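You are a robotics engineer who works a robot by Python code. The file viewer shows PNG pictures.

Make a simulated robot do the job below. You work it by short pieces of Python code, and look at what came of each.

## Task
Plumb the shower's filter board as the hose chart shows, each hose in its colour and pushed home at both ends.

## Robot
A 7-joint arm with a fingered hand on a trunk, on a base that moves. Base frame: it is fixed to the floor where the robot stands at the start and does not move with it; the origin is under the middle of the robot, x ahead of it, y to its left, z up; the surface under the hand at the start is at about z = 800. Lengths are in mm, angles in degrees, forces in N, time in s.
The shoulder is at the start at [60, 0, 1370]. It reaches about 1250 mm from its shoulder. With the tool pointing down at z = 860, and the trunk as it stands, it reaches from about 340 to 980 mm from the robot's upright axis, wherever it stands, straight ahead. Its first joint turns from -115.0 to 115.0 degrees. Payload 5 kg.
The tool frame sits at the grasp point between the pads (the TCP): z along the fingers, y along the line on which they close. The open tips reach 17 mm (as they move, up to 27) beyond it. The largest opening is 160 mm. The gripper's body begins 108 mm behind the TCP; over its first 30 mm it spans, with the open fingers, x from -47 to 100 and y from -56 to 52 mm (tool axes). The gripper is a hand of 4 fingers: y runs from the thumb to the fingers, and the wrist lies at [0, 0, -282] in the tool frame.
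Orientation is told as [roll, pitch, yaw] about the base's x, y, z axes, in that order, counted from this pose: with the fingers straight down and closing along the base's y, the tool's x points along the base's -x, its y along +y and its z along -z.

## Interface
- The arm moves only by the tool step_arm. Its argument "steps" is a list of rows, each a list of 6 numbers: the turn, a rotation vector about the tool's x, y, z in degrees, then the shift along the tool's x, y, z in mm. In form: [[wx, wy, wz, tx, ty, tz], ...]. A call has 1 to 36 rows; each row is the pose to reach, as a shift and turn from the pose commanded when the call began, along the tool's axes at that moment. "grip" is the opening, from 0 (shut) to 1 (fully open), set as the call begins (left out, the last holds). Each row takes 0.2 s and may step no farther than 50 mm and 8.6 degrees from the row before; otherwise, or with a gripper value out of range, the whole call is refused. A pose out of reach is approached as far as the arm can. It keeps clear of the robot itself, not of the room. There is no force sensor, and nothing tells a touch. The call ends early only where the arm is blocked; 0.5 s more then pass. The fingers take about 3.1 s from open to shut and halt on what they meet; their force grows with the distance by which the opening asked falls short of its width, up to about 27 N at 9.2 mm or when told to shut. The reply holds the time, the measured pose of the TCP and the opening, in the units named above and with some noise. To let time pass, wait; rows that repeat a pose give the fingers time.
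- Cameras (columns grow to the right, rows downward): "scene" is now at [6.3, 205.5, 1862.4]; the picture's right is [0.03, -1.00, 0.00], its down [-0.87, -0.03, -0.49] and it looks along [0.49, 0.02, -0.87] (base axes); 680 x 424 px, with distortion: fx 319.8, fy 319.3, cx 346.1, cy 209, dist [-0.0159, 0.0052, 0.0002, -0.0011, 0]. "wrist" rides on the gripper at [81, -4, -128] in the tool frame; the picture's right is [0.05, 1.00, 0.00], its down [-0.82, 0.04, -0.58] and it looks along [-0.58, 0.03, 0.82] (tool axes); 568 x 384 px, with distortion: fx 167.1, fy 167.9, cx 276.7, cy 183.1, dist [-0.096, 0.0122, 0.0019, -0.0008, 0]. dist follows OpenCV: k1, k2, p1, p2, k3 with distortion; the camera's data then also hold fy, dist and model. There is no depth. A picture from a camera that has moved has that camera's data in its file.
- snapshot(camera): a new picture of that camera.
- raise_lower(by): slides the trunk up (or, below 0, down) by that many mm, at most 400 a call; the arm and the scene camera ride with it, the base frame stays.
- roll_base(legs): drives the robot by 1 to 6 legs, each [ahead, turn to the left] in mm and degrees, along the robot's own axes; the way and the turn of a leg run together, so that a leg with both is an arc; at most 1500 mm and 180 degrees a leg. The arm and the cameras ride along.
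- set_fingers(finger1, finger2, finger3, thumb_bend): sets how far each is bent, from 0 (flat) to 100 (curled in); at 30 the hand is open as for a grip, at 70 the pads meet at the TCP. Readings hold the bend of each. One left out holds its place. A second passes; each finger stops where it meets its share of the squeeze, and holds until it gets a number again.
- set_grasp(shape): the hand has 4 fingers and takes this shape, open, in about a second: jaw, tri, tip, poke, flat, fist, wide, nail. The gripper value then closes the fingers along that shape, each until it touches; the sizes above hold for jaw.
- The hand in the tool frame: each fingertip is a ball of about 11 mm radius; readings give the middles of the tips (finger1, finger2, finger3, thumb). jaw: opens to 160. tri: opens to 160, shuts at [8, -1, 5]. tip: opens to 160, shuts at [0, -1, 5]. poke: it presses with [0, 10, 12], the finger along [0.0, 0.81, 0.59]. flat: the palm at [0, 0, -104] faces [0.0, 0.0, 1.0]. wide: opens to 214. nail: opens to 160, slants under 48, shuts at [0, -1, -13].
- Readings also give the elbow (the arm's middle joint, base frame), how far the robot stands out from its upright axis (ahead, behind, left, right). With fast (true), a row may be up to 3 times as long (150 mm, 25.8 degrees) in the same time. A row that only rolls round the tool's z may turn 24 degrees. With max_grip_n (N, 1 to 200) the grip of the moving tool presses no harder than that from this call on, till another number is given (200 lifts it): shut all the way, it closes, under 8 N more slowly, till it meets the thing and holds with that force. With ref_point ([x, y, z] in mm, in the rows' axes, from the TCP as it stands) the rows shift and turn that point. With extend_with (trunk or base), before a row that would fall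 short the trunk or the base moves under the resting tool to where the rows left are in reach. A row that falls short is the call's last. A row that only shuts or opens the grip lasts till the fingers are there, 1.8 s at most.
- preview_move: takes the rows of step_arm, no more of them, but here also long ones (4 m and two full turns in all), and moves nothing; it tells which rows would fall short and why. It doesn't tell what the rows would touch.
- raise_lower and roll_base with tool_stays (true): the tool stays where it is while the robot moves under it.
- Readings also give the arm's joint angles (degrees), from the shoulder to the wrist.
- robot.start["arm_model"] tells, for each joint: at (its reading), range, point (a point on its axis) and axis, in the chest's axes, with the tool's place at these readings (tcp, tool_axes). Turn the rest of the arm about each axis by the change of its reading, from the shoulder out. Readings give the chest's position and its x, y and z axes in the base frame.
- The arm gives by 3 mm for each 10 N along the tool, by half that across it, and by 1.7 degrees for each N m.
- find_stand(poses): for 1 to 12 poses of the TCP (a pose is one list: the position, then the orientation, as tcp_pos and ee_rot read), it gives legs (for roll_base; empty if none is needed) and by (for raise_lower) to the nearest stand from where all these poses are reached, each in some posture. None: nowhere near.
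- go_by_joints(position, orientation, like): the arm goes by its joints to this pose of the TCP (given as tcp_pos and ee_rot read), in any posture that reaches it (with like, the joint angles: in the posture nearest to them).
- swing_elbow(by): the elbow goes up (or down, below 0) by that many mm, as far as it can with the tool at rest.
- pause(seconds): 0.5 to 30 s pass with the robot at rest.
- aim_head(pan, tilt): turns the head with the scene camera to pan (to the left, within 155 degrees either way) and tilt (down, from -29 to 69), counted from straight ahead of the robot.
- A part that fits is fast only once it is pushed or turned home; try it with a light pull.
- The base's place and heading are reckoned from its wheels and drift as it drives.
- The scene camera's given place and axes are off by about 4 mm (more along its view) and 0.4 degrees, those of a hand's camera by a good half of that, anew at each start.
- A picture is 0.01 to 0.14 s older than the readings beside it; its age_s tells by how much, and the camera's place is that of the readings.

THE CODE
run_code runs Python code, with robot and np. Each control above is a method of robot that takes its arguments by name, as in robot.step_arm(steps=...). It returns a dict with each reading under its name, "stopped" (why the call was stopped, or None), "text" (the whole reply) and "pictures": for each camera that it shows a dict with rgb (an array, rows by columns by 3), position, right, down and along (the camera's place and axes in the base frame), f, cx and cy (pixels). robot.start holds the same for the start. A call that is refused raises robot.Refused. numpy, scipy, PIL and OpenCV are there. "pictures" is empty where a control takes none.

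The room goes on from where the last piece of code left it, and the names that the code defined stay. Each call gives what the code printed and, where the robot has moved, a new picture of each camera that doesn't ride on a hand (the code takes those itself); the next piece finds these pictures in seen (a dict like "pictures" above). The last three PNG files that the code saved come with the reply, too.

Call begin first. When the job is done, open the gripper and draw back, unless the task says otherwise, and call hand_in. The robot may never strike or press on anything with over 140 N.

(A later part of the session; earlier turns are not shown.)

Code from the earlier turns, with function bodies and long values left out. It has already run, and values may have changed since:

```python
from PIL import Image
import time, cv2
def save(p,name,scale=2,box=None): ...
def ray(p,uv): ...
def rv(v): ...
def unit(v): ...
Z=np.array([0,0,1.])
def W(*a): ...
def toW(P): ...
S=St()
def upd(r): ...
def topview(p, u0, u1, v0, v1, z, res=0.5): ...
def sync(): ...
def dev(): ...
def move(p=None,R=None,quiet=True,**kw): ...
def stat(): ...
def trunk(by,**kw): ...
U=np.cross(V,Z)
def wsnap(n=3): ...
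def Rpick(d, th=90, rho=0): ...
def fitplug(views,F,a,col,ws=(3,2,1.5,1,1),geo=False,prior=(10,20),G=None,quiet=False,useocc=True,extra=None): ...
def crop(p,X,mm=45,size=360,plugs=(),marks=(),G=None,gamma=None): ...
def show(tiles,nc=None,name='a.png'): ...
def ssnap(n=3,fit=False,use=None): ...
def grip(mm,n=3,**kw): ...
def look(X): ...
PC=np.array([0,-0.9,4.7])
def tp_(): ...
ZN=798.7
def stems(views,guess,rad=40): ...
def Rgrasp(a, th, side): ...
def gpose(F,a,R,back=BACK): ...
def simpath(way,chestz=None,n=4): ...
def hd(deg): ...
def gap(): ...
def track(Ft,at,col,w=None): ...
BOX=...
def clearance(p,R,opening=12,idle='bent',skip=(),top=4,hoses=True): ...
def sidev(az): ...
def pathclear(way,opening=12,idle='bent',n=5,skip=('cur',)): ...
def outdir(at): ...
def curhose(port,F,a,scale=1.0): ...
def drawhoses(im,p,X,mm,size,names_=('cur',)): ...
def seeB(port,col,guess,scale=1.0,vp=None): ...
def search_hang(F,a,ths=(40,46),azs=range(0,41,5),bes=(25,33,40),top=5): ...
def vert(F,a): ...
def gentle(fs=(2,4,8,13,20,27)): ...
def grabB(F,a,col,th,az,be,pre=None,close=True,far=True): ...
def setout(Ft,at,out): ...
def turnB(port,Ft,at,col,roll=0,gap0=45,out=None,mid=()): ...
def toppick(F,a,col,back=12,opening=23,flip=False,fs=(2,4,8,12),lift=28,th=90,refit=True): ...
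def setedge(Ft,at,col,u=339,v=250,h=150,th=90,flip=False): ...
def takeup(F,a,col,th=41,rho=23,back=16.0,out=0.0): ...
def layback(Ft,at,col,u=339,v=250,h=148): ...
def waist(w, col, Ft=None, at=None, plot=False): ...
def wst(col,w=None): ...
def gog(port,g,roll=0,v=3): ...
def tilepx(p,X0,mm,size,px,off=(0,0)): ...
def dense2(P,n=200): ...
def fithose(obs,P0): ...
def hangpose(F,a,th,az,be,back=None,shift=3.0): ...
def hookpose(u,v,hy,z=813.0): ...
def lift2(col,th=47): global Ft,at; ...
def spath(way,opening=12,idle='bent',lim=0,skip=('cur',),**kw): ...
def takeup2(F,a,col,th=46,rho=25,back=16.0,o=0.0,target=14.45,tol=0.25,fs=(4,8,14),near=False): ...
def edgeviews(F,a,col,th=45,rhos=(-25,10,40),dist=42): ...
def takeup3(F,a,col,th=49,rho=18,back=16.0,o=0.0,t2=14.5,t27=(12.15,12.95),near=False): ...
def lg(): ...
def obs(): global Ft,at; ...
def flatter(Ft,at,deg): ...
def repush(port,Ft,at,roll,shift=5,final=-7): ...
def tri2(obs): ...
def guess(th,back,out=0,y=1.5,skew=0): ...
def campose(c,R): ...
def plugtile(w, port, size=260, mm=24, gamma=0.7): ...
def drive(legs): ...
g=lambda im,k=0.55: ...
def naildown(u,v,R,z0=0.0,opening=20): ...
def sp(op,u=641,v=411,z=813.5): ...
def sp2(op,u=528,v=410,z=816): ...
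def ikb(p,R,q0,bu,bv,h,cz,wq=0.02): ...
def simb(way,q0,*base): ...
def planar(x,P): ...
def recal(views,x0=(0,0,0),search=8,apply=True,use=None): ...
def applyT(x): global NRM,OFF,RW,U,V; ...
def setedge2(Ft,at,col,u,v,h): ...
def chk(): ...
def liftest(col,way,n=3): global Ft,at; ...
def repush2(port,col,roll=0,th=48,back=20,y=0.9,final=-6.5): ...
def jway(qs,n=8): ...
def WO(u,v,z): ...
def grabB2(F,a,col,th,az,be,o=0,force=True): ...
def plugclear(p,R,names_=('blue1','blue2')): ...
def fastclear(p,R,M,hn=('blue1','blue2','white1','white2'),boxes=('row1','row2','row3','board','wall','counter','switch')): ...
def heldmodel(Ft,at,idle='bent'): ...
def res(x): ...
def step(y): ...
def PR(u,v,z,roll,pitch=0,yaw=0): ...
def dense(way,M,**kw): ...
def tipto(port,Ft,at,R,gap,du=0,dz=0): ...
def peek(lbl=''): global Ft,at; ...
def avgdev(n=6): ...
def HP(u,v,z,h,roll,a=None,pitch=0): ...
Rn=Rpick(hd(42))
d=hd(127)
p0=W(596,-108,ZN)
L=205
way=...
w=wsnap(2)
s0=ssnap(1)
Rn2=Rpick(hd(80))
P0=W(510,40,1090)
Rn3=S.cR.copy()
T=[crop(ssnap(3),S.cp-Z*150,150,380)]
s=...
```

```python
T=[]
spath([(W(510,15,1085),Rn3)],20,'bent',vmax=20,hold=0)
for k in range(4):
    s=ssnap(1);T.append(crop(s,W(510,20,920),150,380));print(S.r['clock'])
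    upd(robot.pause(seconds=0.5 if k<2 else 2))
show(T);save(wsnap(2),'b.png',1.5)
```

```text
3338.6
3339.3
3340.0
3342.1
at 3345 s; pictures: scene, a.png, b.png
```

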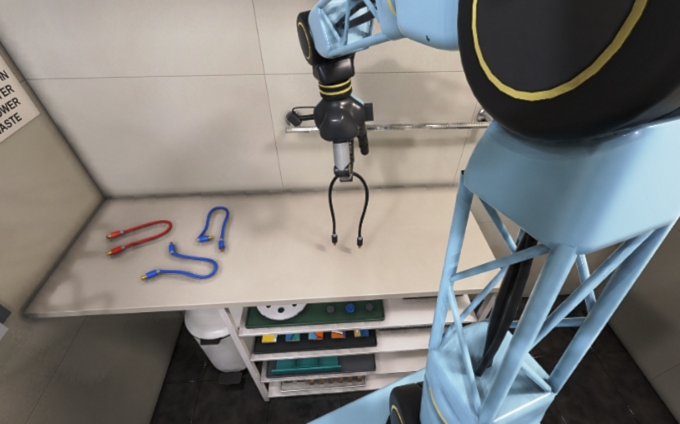

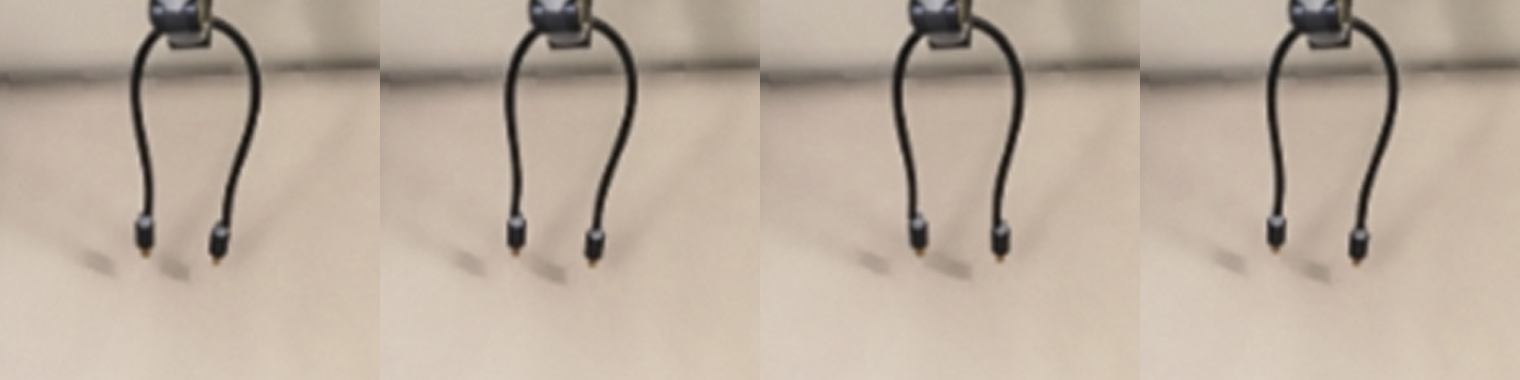

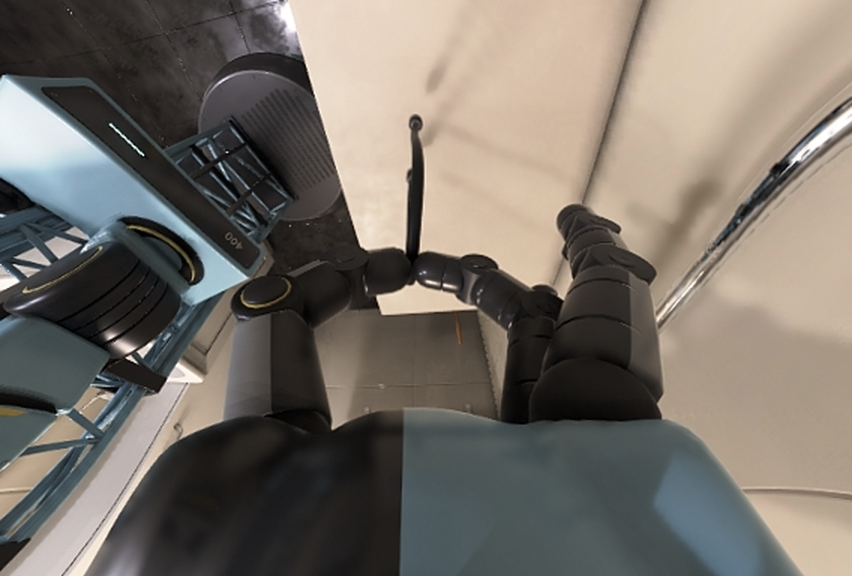

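```python
Rn=Rpick(hd(55));e=W(424,295,0);d=hd(325);L=205
way=[(e+Z*1085,Rn),(e+Z*1052,Rn),(e+d*25+Z*1015,Rn)]+[(e+d*(25+(L-25)*np.cos(np.radians(t)))+Z*(ZN+3+L*np.sin(np.radians(t))),Rn) for t in (75,60,45,30,15,4)]
simpath(way[:1]+way[-1:])
spath(way[:1],20,'bent',vmax=10,wmax=3,hold=15);stat()
look(W(480,280,850));s=ssnap(2);T=[crop(s,W(450,280,900),200,500)]
spath(way[1:],20,'bent',vmax=8,hold=3);stat();print(tp_())
s=ssnap(3);show(T+[topview(s,300,700,100,500,804,0.8)]);save(wsnap(2),'b.png',1.5)
```

```text
[ 424.  295. 1085.] [-14.   6.  13. 104.  -1.  70.  80.] 0.0 elb [ 108.  -22. 1486.] wr [ 424.  295. 1367.]
[592. 178. 816.] [  3.  29.  11. 110.  -8.  42.  67.] 0.0 elb [ 298.    3. 1410.] wr [ 591.  178. 1098.]
t 3356.7 cmdW [ 424.  295. 1085.] dev [0.96 0.4  0.1 ] [0.14 0.02 0.25] q [ -0.   7.  27. 104.  -3.  70.  82.] elbW [ 117.  -31. 1486.] chest 994.7 open 0.0
Traceback (most recent call last):
  File "code284", line 6, in <module>
    spath(way[1:],20,'bent',vmax=8,hold=3);stat();print(tp_())
    ~~~~~^^^^^^^^^^^^^^^^^^^^^^^^^^^^^^^^^
  File "code150", line 9, in spath
    if worst[1]<lim: raise Halt('too close %s'%(worst,))
                     ^^^^^^^^^^^^^^^^^^^^^^^^^^^^^^^^^^^
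Halt: too close ('f2/counter', -1)
at 3358 s; pictures: scene
```

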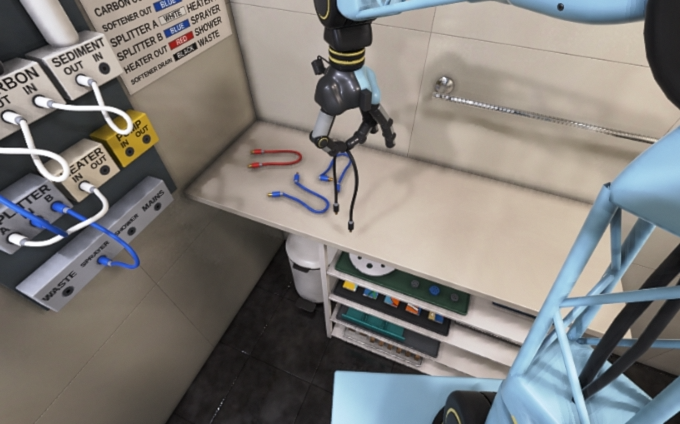

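```python
way[-1]=(e+d*L+Z*821,Rn)
spath(way[1:],20,'bent',vmax=8,hold=3);stat();print(tp_())
s=ssnap(3);show(T+[topview(s,300,700,100,500,804,0.8)]);save(wsnap(2),'b.png',1.5)
```

```text
t 3372.6 cmdW [591.93 177.42 821.  ] dev [-0.62 -0.28  1.  ] [0.14 0.02 0.15] q [  8.  29.  19. 110. -13.  43.  71.] elbW [ 305.  -20. 1407.] chest 994.5 open 0.0
[29.8, 95.1, 4.3] [0.4, 10.3, -10.0] [-29.9, 95.0, 4.7] [0.0, -14.2, -12.2] open 0.0 bend [27.0, 74.0, 27.0, 84.0]
at 3373 s; pictures: scene, a.png, b.png
```

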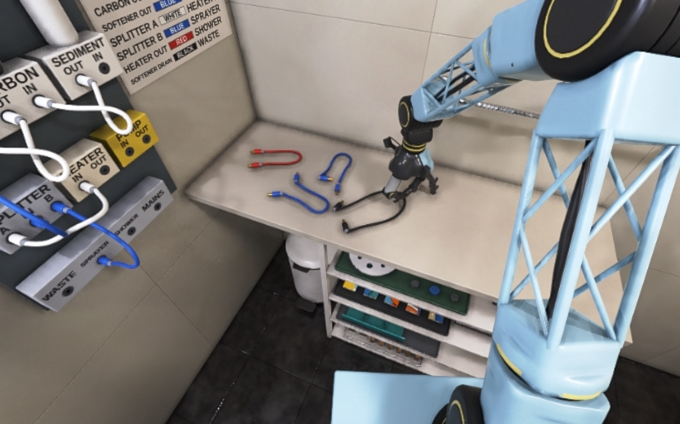

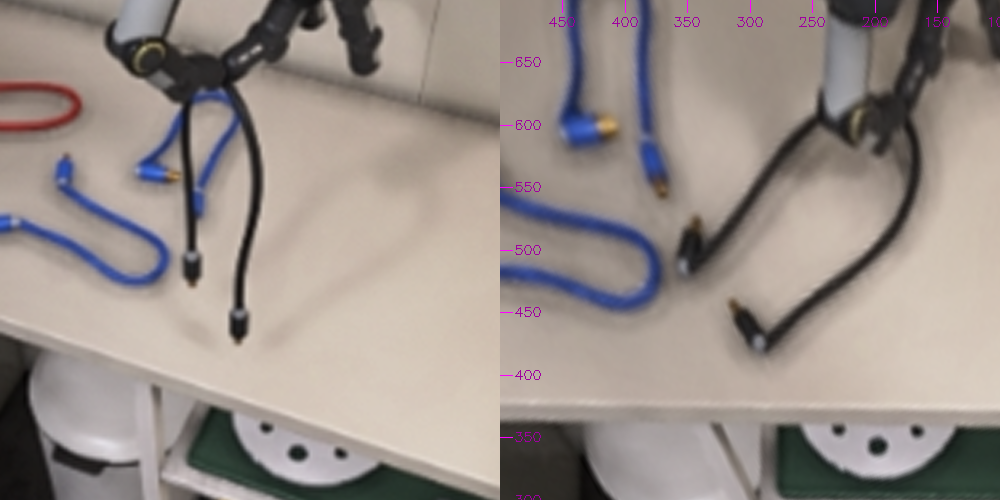

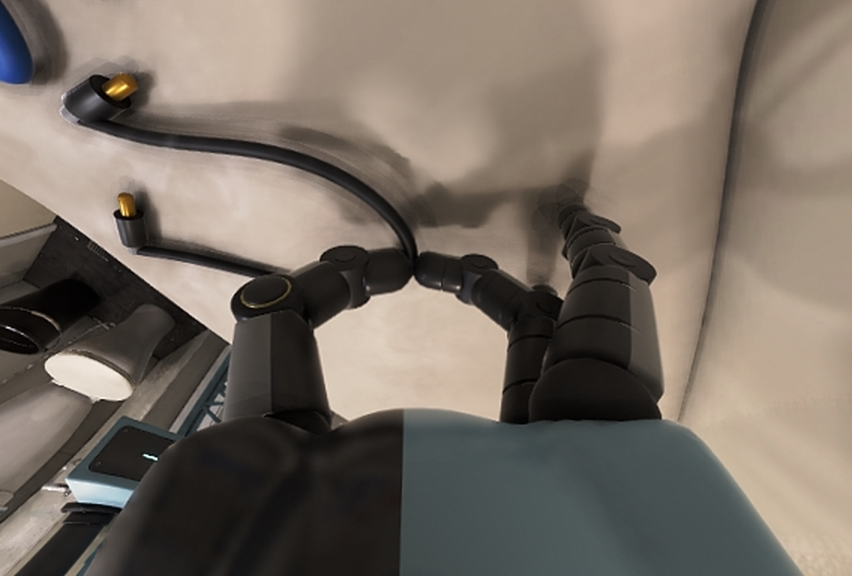

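```python
T=[]
for dd in (W(-45,12,0),W(-25,6,0),W(-20,4,0)):
    spath([(S.cp+dd,None)],20,'bent',vmax=5,hold=4)
    s=ssnap(3);T.append(topview(s,280,600,150,470,804,0.7))
show(T);w=wsnap(3);Image.fromarray(topview(w,280,600,150,470,800,0.4)).save('b.png');stat()
```

```text
t 3380.7 cmdW [501.93 199.42 821.  ] dev [-0.37 -1.72  0.8 ] [0.14 0.02 0.15] q [  4.  23.  19. 120. -12.  39.  76.] elbW [ 255.   -9. 1435.] chest 994.5 open 0.0
at 3382 s; pictures: scene, a.png, b.png
```

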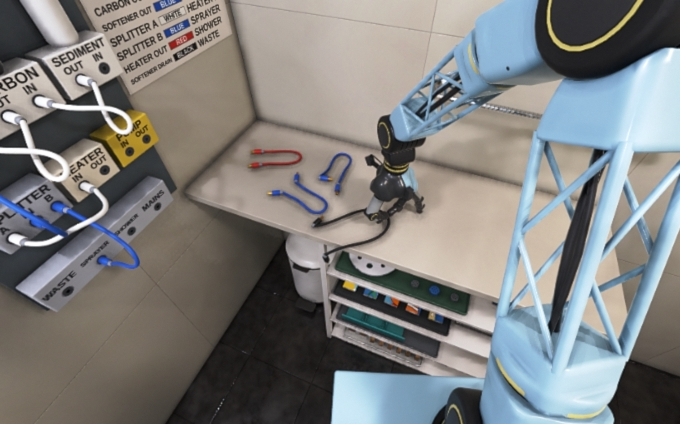

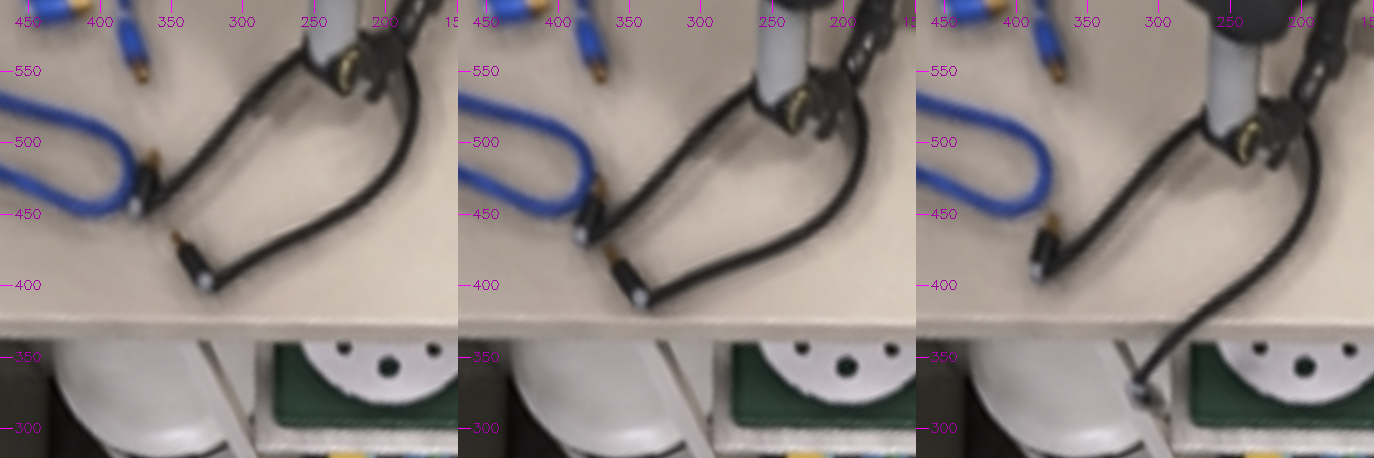

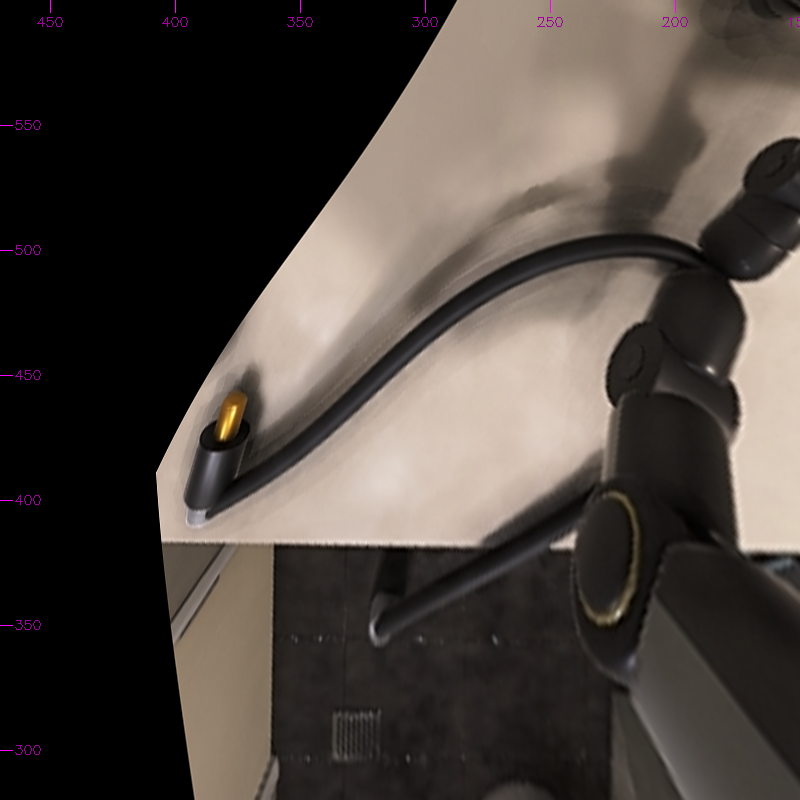

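```python
move(S.cp+W(4,-2,0),None,vmax=3,hold=0)
move(np.r_[S.cp[:2],804.],None,vmax=4,hold=2);print(toW(dev()[0]))
T=[]
for mm in (8,14,24):
    grip(mm,4,max_grip_n=200);s=ssnap(2);T.append(topview(s,280,600,150,470,804,0.8))
move(S.cp+Z*40,None,vmax=5,hold=3);s=ssnap(2);T.append(topview(s,280,600,150,470,804,0.8))
show(T)
```

```text
[-1.4   0.59  5.8 ]
at 3394 s; pictures: scene, a.png
```

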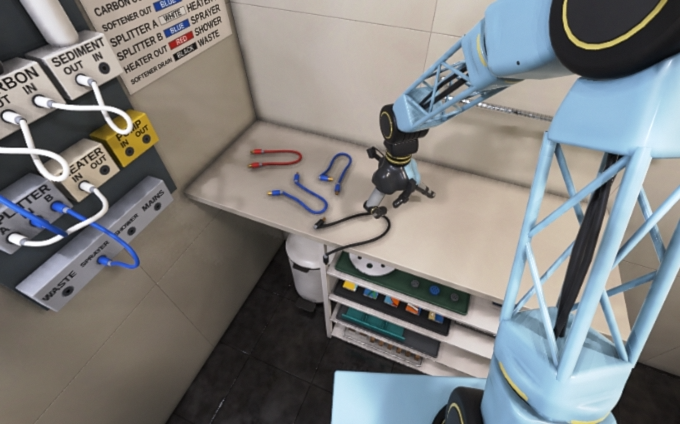

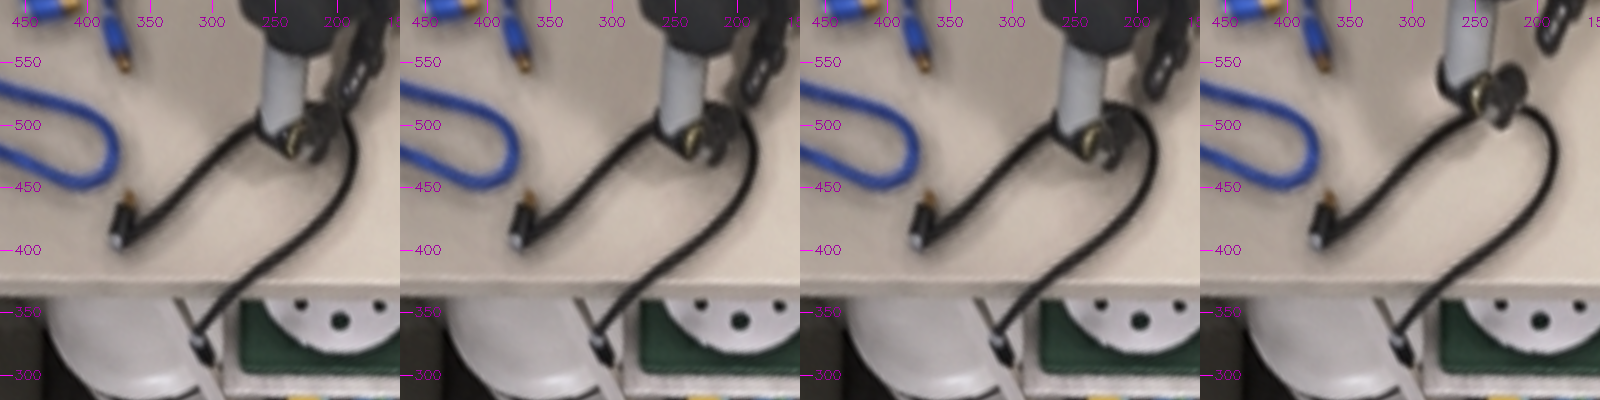

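```python
move(S.cp+Z*100,None,vmax=20);upd(robot.set_grasp(shape='tip'));grip(40,1,max_grip_n=200)
Fk=W(340,312,765);Fg,ag=guess(44,15)
def hang(F,h,th,back=15.,a=-Z):
    R=Rgrasp(a,th,-hd(h));return gpose(F,a,R,back),R
for base in [(-24,-98,58,994),(-24,-98,58,850),(-24,-98,58,750)]:
    print(base)
    simb([(W(420,280,950),Rpick(hd(150))),hang(Fk+Z*60,15,44),hang(Fk,15,44),hang(Fk+W(80,40,250),15,44),HP(420,400,1150,90,165,ag,-30),HP(300,450,1220,90,170,ag)],[0,15,0,120,0,50,0],*base)
stat()
```

```text
(-24, -98, 58, 994)
[420. 280. 950.] [ 18.  11.  -1. 117.   0.  53. -22.] 0.0 elb [ 111.   37. 1477.] wr [ 420.  280. 1232.]
[337. 312. 843.] [  -8.   13.    0.  147. -105.   34.   60.] 10.8 elb [  73.   96. 1470.] wr [ 152.  275. 1050.]
[337. 312. 783.] [  -8.   23.    0.  147. -117.   38.   75.] 13.9 elb [ 105.  169. 1436.] wr [153. 279. 989.]
[ 417.  352. 1033.] [ -1.  -2.  -1. 131. -64.  32.   3.] 0.0 elb [  23.  -24. 1494.] wr [ 228.  301. 1236.]
[ 420.  400. 1150.] [  5. -10.   0. 131. -84.  13.  79.] 0.0 elb [ -20.  -85. 1493.] wr [ 231.  250. 1295.]
[ 300.  450. 1220.] [ -16.  -15.   -2.  141. -135.   37.  151.] 0.0 elb [ -16. -133. 1487.] wr [ 107.  247. 1254.]
(-24, -98, 58, 850)
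[420. 280. 950.] [ 18.   4.  -2. 106.   0.  70. -22.] 0.0 elb [  68.    2. 1345.] wr [ 420.  280. 1232.]
[337. 312. 843.] [ -6.  -6.   2. 143. -72.  34.  20.] 0.0 elb [   2.  -55. 1351.] wr [ 148.  261. 1046.]
[337. 312. 783.] [ -6.   1.   2. 146. -87.  33.  38.] 0.0 elb [  29.   -1. 1349.] wr [148. 261. 986.]
[ 417.  352. 1033.] [ -0.  -9.  -0. 119. -43.  44. -22.] 0.0 elb [ -11.  -78. 1350.] wr [ 228.  301. 1236.]
[ 420.  400. 1150.] [  6. -15.   1. 116. -31.  24.  24.] 0.0 elb [ -48. -117. 1343.] wr [ 231.  250. 1295.]
[ 300.  450. 1220.] [ -15.  -18.   -0.  125. -106.   30.  119.] 27.9 elb [ -25. -156. 1338.] wr [ 106.  279. 1247.]
(-24, -98, 58, 750)
[420. 280. 950.] [ 18.   2.  -2.  95.   0.  83. -22.] 0.0 elb [  57.   -7. 1247.] wr [ 420.  280. 1232.]
[337. 312. 843.] [ -5. -14.   3. 135. -53.  41.  -4.] 0.0 elb [ -30. -117. 1245.] wr [ 148.  261. 1046.]
[337. 312. 783.] [ -4. -10.   3. 140. -63.  36.   9.] 0.0 elb [ -14.  -84. 1249.] wr [148. 261. 986.]
[ 417.  352. 1033.] [  1. -11.   0. 108. -36.  54. -33.] 0.0 elb [ -20.  -90. 1249.] wr [ 228.  301. 1236.]
[ 420.  400. 1150.] [  6. -15.   1. 104. -21.  35.  13.] 0.0 elb [ -48. -116. 1243.] wr [ 231.  250. 1295.]
[ 300.  450. 1220.] [-16. -18.   0. 111. -79.  31.  88.] 34.7 elb [ -24. -156. 1238.] wr [ 106.  288. 1260.]
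t 3400.1 cmdW [505.93 197.42 944.  ] dev [-0.78  1.24  0.4 ] [ 0.16 -0.11  0.15] q [  7.  14.  22. 114.  -6.  53.  71.] elbW [ 184.  -33. 1467.] chest 992.0 open 38.5
at 3400 s; pictures: scene
```

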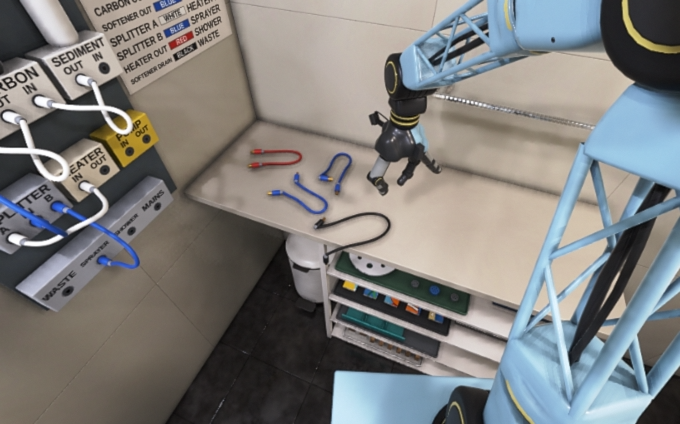

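```python
print({k:v for k,v in S.r.items() if k not in('text','pictures')})
print(S.r['text'])
upd(robot.aim_head(pan=-40,tilt=69));s=ssnap(2);save(s,'a.png',2)
```

```text
{'stopped': None, 'clock': 3400.1, 'tcp_pos': [542.5, 18.2, 944.4], 'ee_rot': [0.0, 0.2, -144.4], 'opening': 38.5, 'shape': 'tip', 'bend': [5.0, 63.0, 5.0, 60.0], 'fingertips': [[30.4, 119.2, -10.1], [0.2, 26.5, 4.6], [-30.0, 119.4, -9.6], [-0.1, -32.7, 3.6]], 'joint angles': [6.7, 14.0, 21.5, 113.9, -6.3, 53.1, 71.3], 'elbow': [162.6, -93.0, 1467.3], "joints allow a turn about the tool's z of": [110.0, -130.0], 'trunk travel left (down, up)': [-348.0, 642.0], 'robot x, y, heading': [-56.0, -84.3, -1.0], 'stands out': [710.0, 310.0, 350.0, 350.0], 'chest position': [-56.5, -85.3, 992.0], 'chest axes': [[0.9998, -0.0198, -0.0001], [0.0198, 0.9998, -0.0001], [0.0001, 0.0001, 1.0]], 'head pan, tilt': [2.7, 48.6]}
clock: 3400.1
tcp_pos: [542.5, 18.2, 944.4]
ee_rot: [0.0, 0.2, -144.4]
opening: 38.5
shape: tip
bend: [5.0, 63.0, 5.0, 60.0]
fingertips: [[30.4, 119.2, -10.1], [0.2, 26.5, 4.6], [-30.0, 119.4, -9.6], [-0.1, -32.7, 3.6]]
joint angles: [6.7, 14.0, 21.5, 113.9, -6.3, 53.1, 71.3]
elbow: [162.6, -93.0, 1467.3]
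joints allow a turn about the tool's z of: [110.0, -130.0]
trunk travel left (down, up): [-348.0, 642.0]
robot x, y, heading: [-56.0, -84.3, -1.0]
stands out: [710.0, 310.0, 350.0, 350.0]
chest position: [-56.5, -85.3, 992.0]
chest axes: [[0.9998, -0.0198, -0.0001], [0.0198, 0.9998, -0.0001], [0.0001, 0.0001, 1.0]]
head pan, tilt: [2.7, 48.6]
at 3402 s; pictures: scene, a.png
```

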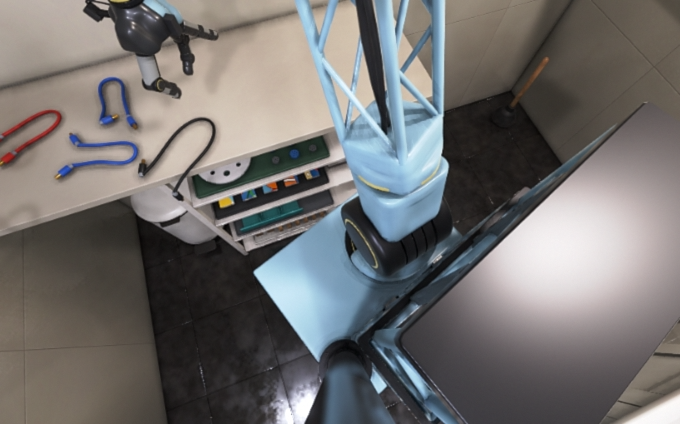

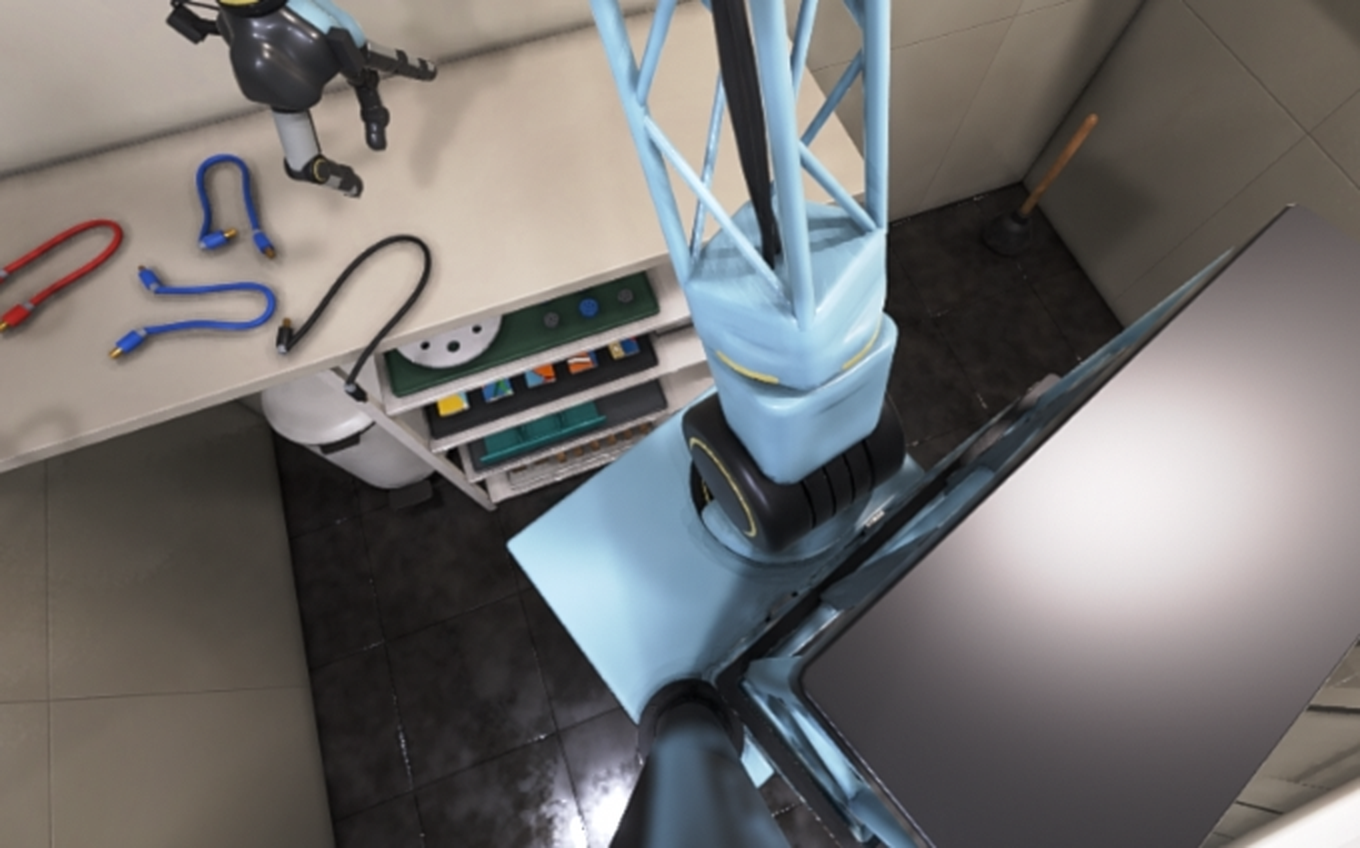

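```python
ch=np.array(S.r['chest position']);cax=np.array(S.r['chest axes'])
print(robot.start['chest position'])
for z in (0,-40,-80):
    d=ray(s,(254,273));X=s['position']+d*(ch[2]+z-s['position'][2])/d[2];print(z,(cax@(X-ch)).round(),np.hypot(*(X-ch)[:2]).round())
lo,hi=BOX['counter'];print(lo)
def hang(F,h,th,be=0,back=14.5,shift=0):
    # hanging plug; hand comes along heading h; be>0 raises the fingers' side
    sd=-hd(h);ty=hd(h+90);ab=unit(-Z*np.cos(np.radians(be))+ty*np.sin(np.radians(be)))
    R=Rgrasp(ab,th,sd);c=F+back*Z+shift*ty;return gpose(c+back*ab,ab,R,back),R
for h in (-10,0,10):
    for be in (0,12,20):
        p,R=hang(Fk,h,44,be);print(h,be,toW(R[:,1]).round(2),clearance(p,R,32,'both',top=3,hoses=False),ikb(p,R,np.array([0,0,0,130,-80,40,30.]),-24,-98,62,780)[0].round())
```

```text
[1.4, 0.8, 1370.4]
0 [135. 220.   0.] 258.0
-40 [148. 224. -40.] 269.0
-80 [160. 229. -80.] 279.0
(np.float64(370.64084406880414), np.float64(-382.412989186498), np.float64(770.0))
-10 0 [ 0.17  0.98 -0.  ] [('f3/counter', -11), ('f2/counter', 14), ('th/counter', 22)] [ -8.   2.   1. 133. -58.  54.  30.]
-10 12 [0.17 0.96 0.21] [('f3/counter', 8), ('f2/counter', 14), ('th/counter', 22)] [ -7.  -2.   1. 138. -66.  46.  43.]
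-10 20 [0.16 0.93 0.34] [('f2/counter', 14), ('f3/counter', 20), ('th/counter', 22)] [ -6.  -5.   1. 142. -74.  41.  55.]
0 0 [-0.  1.  0.] [('f3/counter', -3), ('th/counter', 18), ('f2/counter', 18)] [ -6.  -2.   1. 137. -63.  47.  25.]
0 12 [0.   0.98 0.21] [('f3/counter', 10), ('th/counter', 18), ('f2/counter', 18)] [ -4.  -6.   0. 142. -71.  38.  38.]
0 20 [-0.    0.94  0.34] [('th/counter', 18), ('f2/counter', 18), ('f3/counter', 21)] [ -2.  -8.   0. 145. -81.  32.  51.]
10 0 [-0.17  0.98  0.  ] [('th/counter', 13), ('f3/counter', 14), ('f2/counter', 23)] [ -4.  -5.   0. 140. -68.  39.  20.]
10 12 [-0.17  0.96  0.21] [('th/counter', 13), ('f3/counter', 20), ('f2/counter', 23)] [ -1.  -9.  -0. 145. -77.  28.  33.]
10 20 [-0.16  0.93  0.34] [('th/counter', 13), ('f2/counter', 23), ('th/rack', 23)] [  2. -11.  -0. 147. -88.  22.  47.]
at 3402 s; pictures: none, as the robot has not moved
```

```python
spath([(W(420,260,1000),Rpick(hd(110)))],40,'flat',vmax=25,wmax=7);stat()
r=upd(robot.roll_base(legs=[[0,42]],tool_stays=True));sync();stat();print(S.r['robot x, y, heading'])
trunk(-210,tool_stays=True);sync();stat()
p,R=hang(Fk,5,44)
way=[(W(370,320,930),Rpick(hd(170),70)),(p+W(-25,0,70),R)];simpath(way)
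print(pathclear(way,40,'flat'))
```

```text
t 3404.2 cmdW [ 420.  260. 1000.] dev [-0.36 -1.61  0.  ] [-0.03 -0.22  0.05] q [  6.   7.  32. 115.  -5.  59.  26.] elbW [ 125.  -38. 1482.] chest 992.8 open 39.9
t 3408.8 cmdW [ 416.97  260.52 1000.4 ] dev [0. 0. 0.] [0. 0. 0.] q [ 22.   6.  16. 115.  -2.  59.  20.] elbW [ 101.   -7. 1481.] chest 992.8 open 39.9
[-58.6, -83.8, 25.6]
t 3412.3 cmdW [ 418.97  261.76 1001.1 ] dev [0. 0. 0.] [0. 0. 0.] q [21.  1. 14. 95. -0. 85. 18.] elbW [  57.  -30. 1284.] chest 785.0 open 39.9
[370. 320. 930.] [ 19.   9.  15.  96.  13.  88. -41.] 0.0 elb [ 120.    4. 1271.] wr [ 465.  303. 1195.]
[312. 313. 853.] [ -7. -10.  20. 134. -52.  49.  11.] 0.0 elb [ -21.  -83. 1284.] wr [ 117.  295. 1056.]
('th/counter', 60)
at 3412 s; pictures: scene
```

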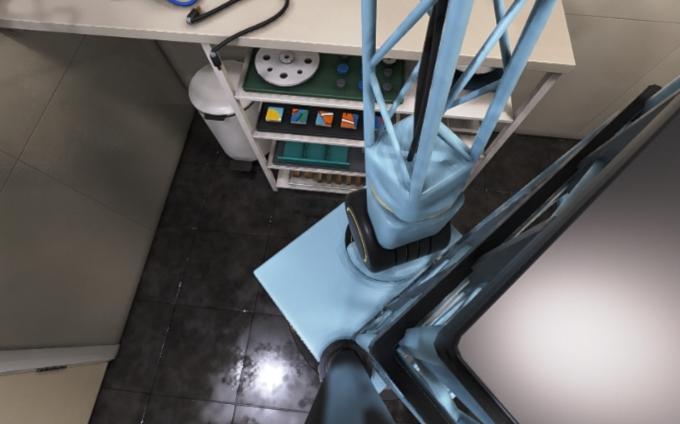

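```python
drive([[0,15]]);stat();look(W(340,312,800))
p,R=hang(Fk,0,44)
way=[(W(350,340,930),Rpick(hd(170),70)),(p+W(-8,0,50),R)];simpath(way)
spath(way,40,'flat',vmax=15,wmax=5,hold=4);stat()
vs=[wsnap(4)];s=ssnap(3)
show([cv2.resize((255*(vs[0]['rgb']/255.)**0.6).astype(np.uint8),(852,576)),crop(s,Fk,100,576)])
```

```text
base [-21.6 -98.1] 61.9 []
t 3413.8 cmdW [ 306.88  366.17 1000.4 ] dev [0. 0. 0.] [0. 0. 0.] q [21.  1. 14. 95. -0. 84. 18.] elbW [  36.   -9. 1285.] chest 785.1 open 39.9
[350. 340. 930.] [ 32.   9.  14.  96.  13.  88. -40.] 0.0 elb [ 106.   18. 1271.] wr [ 445.  323. 1195.]
[329. 313. 833.] [  9.  -6.  18. 134. -56.  49.  16.] 0.0 elb [ -12.  -48. 1286.] wr [ 133.  313. 1036.]
t 3421.0 cmdW [328.74 312.9  832.88] dev [-0.28 -0.93 -1.18] [ 0.07 -0.1   0.02] q [ 19.  -7.  28. 134. -54.  48.  16.] elbW [ -20.  -45. 1283.] chest 785.1 open 39.9
at 3421 s; pictures: scene, a.png
```

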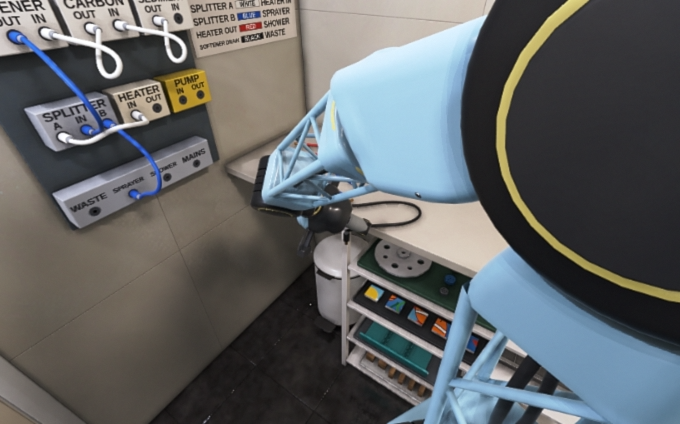

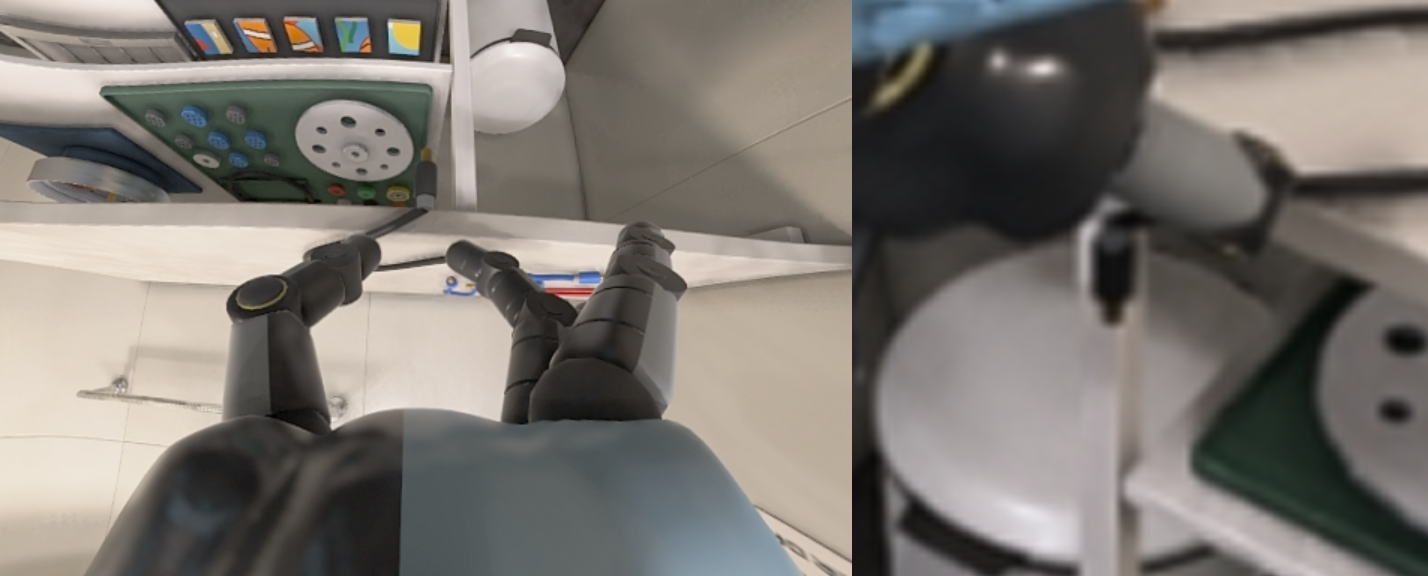

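```python
vs=[]
for dd in (W(-12,70,40),W(-25,20,35),W(-15,-45,45),W(-25,0,5)):
    spath([(p+dd,R)],40,'flat',vmax=12,hold=5,lim=8);vs.append(wsnap(5))
stat()
Xs=stems(vs,Fk-7*Z,30);print([toW(x).round(1) for x in Xs])
Fk1=Xs[0]+7*Z
Fk1,ak=fitplug(vs,Fk1,-Z,'black',extra=vert,ws=(3,2,1.5,1,1))
show([crop(q,Fk1-12*ak,40,350,[(Fk1,ak)],gamma=0.55) for q in vs])
```

```text
t 3433.0 cmdW [311.74 312.9  787.88] dev [ 0.38 -1.53  0.02] [ 0.07 -0.1   0.02] q [ -9.  -3.   4. 138. -61.  49.  27.] elbW [   8.  -28. 1283.] chest 785.3 open 39.9
[array([337.1, 319.2, 752.3])]
plug F [334.02 319.94 764.18] a [-0.002, 0.002, -1.0] [(51, 0.3), (45, 0.55), (58, 0.18), (61, 0.31)] sd [0.19 0.09 0.14 0.31 0.49]
at 3433 s; pictures: scene, a.png
```

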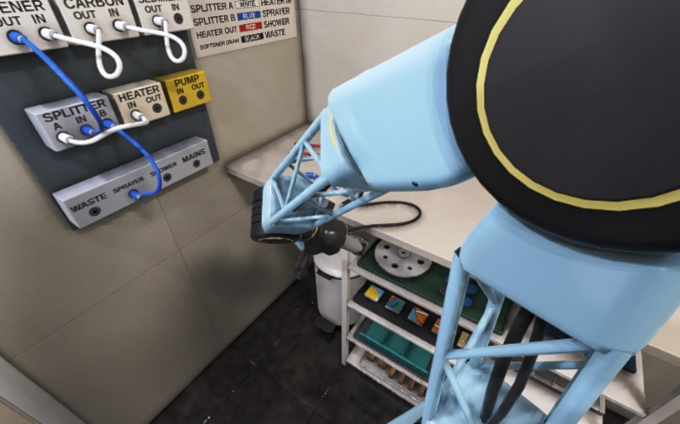

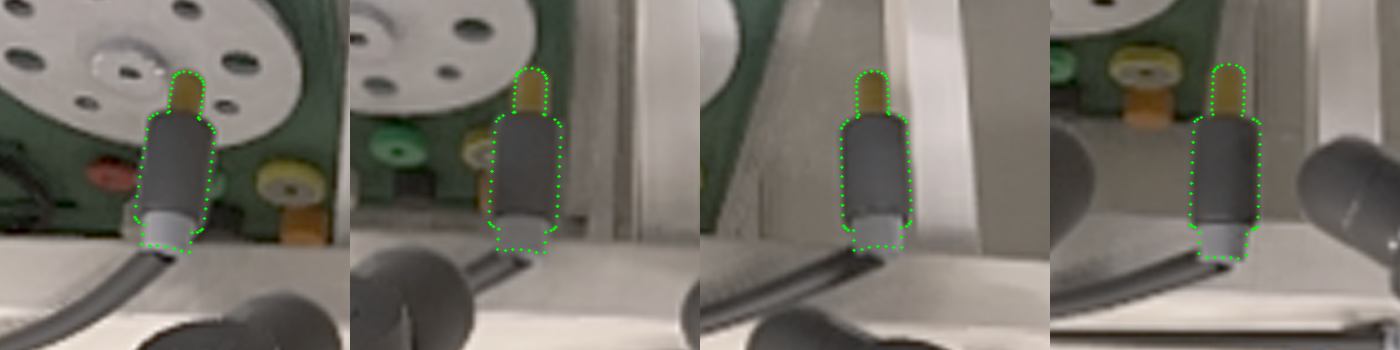

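```python
p,R=hang(Fk1,4,44,0,15.5,shift=-0.8);print(clearance(p,R,30,'both',top=3,hoses=False))
grip(30,2,max_grip_n=200)
spath([(p-hd(4)*22,R)],30,'flat',vmax=8,hold=2);move(p,R,vmax=4,hold=5);print('dev',toW(dev()[0]))
w=wsnap(4);Fx,ax=fitplug([w],Fk1,ak,'black',prior=(1.5,5));print('moved',toW(Fx-Fk1))
T=[crop(w,Fk1-14*ak,40,280,[(Fk1,ak)],[S.cp+S.cR@PC],gamma=0.55)]
for mm in (24,20,17):
    grip(mm,3);T.append(crop(wsnap(1),Fk1-14*ak,40,280,gamma=0.55))
grip(0,8,max_grip_n=2);print('open',S.open,'gap',round(gap(),1))
T.append(crop(wsnap(3),Fk1-14*ak,40,280,gamma=0.55));show(T)
```

```text
[('f3/counter', 10), ('th/counter', 22), ('f2/counter', 26)]
dev [-1.54  0.18 -1.16]
plug F [336.22 319.94 763.82] a [0.009, -0.003, -1.0] [(64, 0.22)] sd [1.03 0.28 0.34 0.75 1.79]
moved [ 2.2   0.   -0.36]
open 9.7 gap 14.7
at 3444 s; pictures: scene, a.png
```

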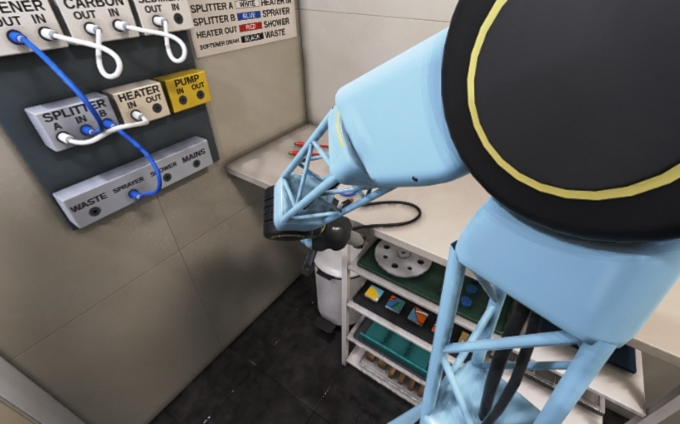

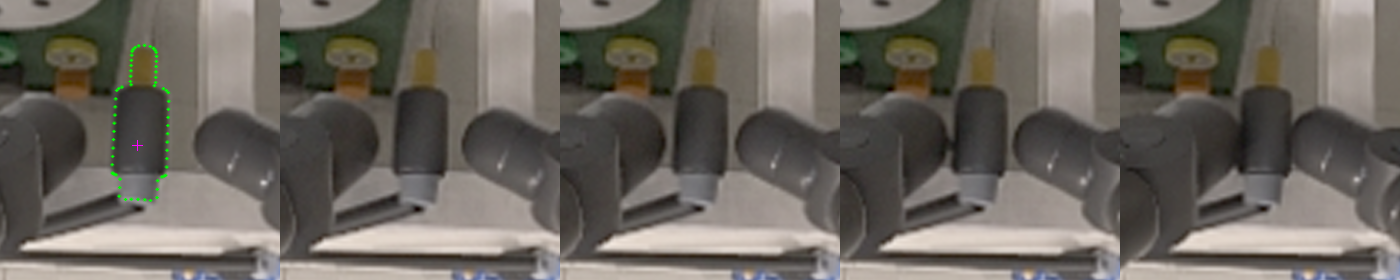

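```python
T=[crop(wsnap(4),S.cp+S.cR@PC,25,250,gamma=0.5)]
for f in (4,8,13,20,27):
    grip(0,4,max_grip_n=f);w=wsnap(4);lg();T.append(crop(w,S.cp+S.cR@PC,25,250,gamma=0.5));chk()
Fq,aq=guess(44,15.5,0,0.8)
Ft,at,t=track(Fq,aq,'black');show(T);print('back',(Ft-PC)@at,'out',(Ft-PC)@outdir(at))
```

```text
10.5 14.3 ; 10.0 11.8 ; 10.6 11.2 ; 10.1 11.2 ; 10.2 11.0 ; t 3448.8 F [ 9.4  0.9 16.4] th 44.0 skew -1.7 tip [276.7 142.9] rear [276.4 188. ] gap 11.0
back 14.820545680154831 out 1.3641265449744635
at 3449 s; pictures: scene, a.png
```

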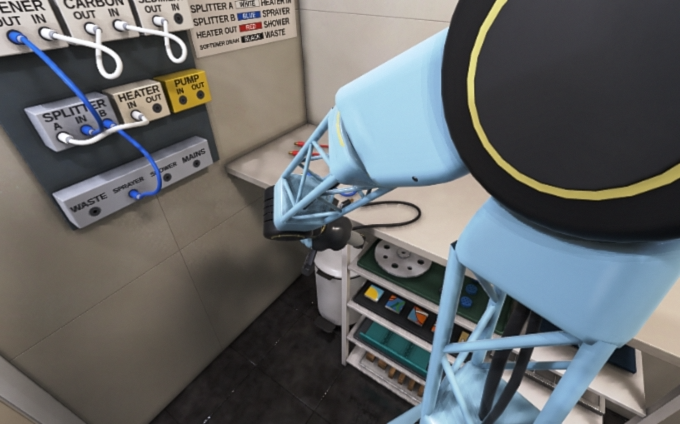

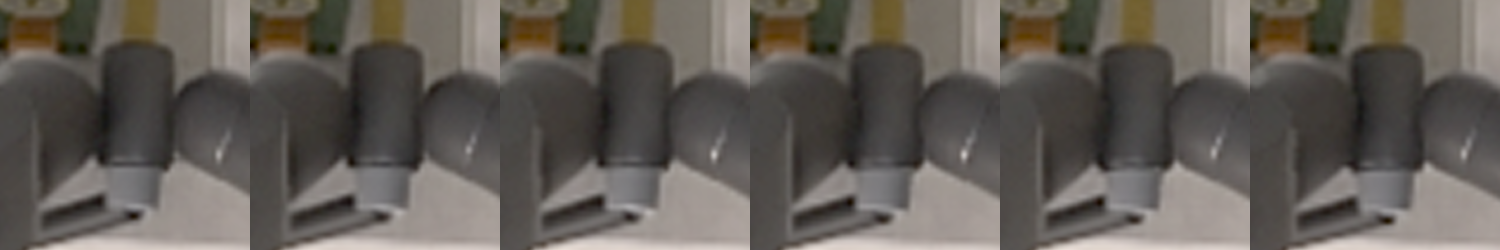

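```python
Ft,at=guess(44,15.2,0.7,1.0,-1)
Ra_=S.cR.copy()
def RR(k,yaw): return rv(Z*yaw)@rv(U*k)@Ra_
way=[(S.cp+W(0,0,30),RR(10,0)),(W(365,322,865),RR(35,-8)),(W(410,325,930),RR(65,-18)),(W(450,330,1000),RR(85,-25)),(W(480,325,1080),RR(90,-28)),(W(500,325,1150),RR(90,-28))]
simpath(way);print(dense(way,heldmodel(Ft,at),boxes=('counter','bar','backwall')))
```

```text
[331. 320. 813.] [ -5.  -8.   2. 140. -67.  38.  29.] 0.0 elb [  -8.  -72. 1286.] wr [ 136.  271. 1010.]
[365. 322. 865.] [  1. -14.   2. 143. -88.  29.  64.] 0.0 elb [ -35. -112. 1281.] wr [ 154.  223. 1023.]
[410. 325. 930.] [   3.  -13.   -0.  145. -126.   38.  121.] 0.0 elb [ -33. -107. 1282.] wr [ 166.  205. 1003.]
[ 450.  330. 1000.] [   3.   -9.   -0.  142. -133.   53.  141.] 0.0 elb [ -15.  -79. 1285.] wr [ 187.  228. 1004.]
[ 480.  325. 1080.] [   6.  -11.   -1.  135. -130.   50.  137.] 0.0 elb [ -27.  -94. 1283.] wr [ 212.  238. 1066.]
[ 500.  325. 1150.] [   8.  -13.   -1.  127. -124.   42.  128.] 0.0 elb [ -40. -107. 1281.] wr [ 232.  238. 1136.]
[[243.  11.]
 [283.  17.]
 [295.  42.]
 [295.  73.]
 [289. 130.]
 [280. 206.]]
at 3449 s; pictures: none, as the robot has not moved
```

```python
way=[(S.cp+W(2,0,30),RR(10,-6)),(W(370,326,865),RR(35,-20)),(W(420,332,935),RR(65,-34)),(W(465,335,1005),RR(85,-40)),(W(490,330,1085),RR(90,-40)),(W(500,325,1160),RR(90,-40))]
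simpath(way);print(dense(way,heldmodel(Ft,at),boxes=('counter','bar','backwall')))
T=[];T2=[]
try:
    for p,R in way:
        spath([(p,R)],vmax=9,wmax=3.5,hold=1);chk()
        w=wsnap(2);F_,a_,t=track(Ft,at,'black',w);print('   ',S.q.round())
        T.append(crop(w,S.cp+S.cR@PC,40,250,gamma=0.55));T2.append(crop(ssnap(1),W(440,300,900),250,250))
finally: show(T+T2,len(T));look(S.cp-Z*120)
```

```text
[333. 320. 813.] [ -6.  -6.   2. 138. -65.  43.  33.] 0.0 elb [  -0.  -55. 1286.] wr [ 134.  292. 1010.]
[370. 326. 865.] [ -4.  -9.   2. 138. -80.  42.  68.] 0.0 elb [ -11.  -76. 1285.] wr [ 143.  273. 1023.]
[420. 332. 935.] [  -3.   -6.    2.  138. -102.   55.  111.] 0.0 elb [  -0.  -53. 1286.] wr [ 152.  284. 1008.]
[ 465.  335. 1005.] [  -0.   -2.    2.  134. -113.   65.  131.] 0.0 elb [  15.  -25. 1286.] wr [ 185.  305. 1009.]
[ 490.  330. 1085.] [   3.   -6.    2.  129. -114.   62.  127.] 0.0 elb [   0.  -52. 1286.] wr [ 210.  300. 1071.]
[ 500.  325. 1160.] [   4.   -9.    2.  122. -110.   56.  117.] 0.0 elb [ -17.  -77. 1285.] wr [ 220.  295. 1146.]
[[240.   9.]
 [259.  13.]
 [265.  43.]
 [253.  78.]
 [256. 135.]
 [256. 211.]]
t 3450.5 F [ 9.6  0.8 16. ] th 44.3 skew -1.6 tip [276.7 142.8] rear [276.3 188. ] gap 11.0
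    [ -6.  -6.   2. 138. -65.  43.  33.]
t 3453.0 F [10.4  0.8 14.7] th 44.3 skew -2.0 tip [276.6 142.5] rear [276.5 188.2] gap 11.0
    [ -3.  -9.   3. 138. -80.  42.  68.]
t 3455.9 F [10.3  0.7 14.7] th 44.5 skew -1.7 tip [276.6 142.5] rear [276.2 188.3] gap 11.0
    [  -2.   -6.    4.  138. -102.   54.  111.]
t 3458.6 F [10.3  0.6 14.7] th 44.5 skew -1.7 tip [276.5 142.6] rear [276.2 188.3] gap 11.0
    [   0.   -2.    3.  134. -113.   65.  131.]
t 3461.5 F [10.5  0.8 14.4] th 44.5 skew -1.9 tip [276.6 142.5] rear [276.4 188.4] gap 11.0
    [   2.   -6.    1.  129. -114.   62.  127.]
t 3464.0 F [10.7  0.8 14. ] th 44.2 skew -2.0 tip [276.6 142.5] rear [276.6 188.5] gap 11.0
    [   2.   -9.   -0.  122. -110.   57.  117.]
at 3466 s; pictures: scene, a.png
```

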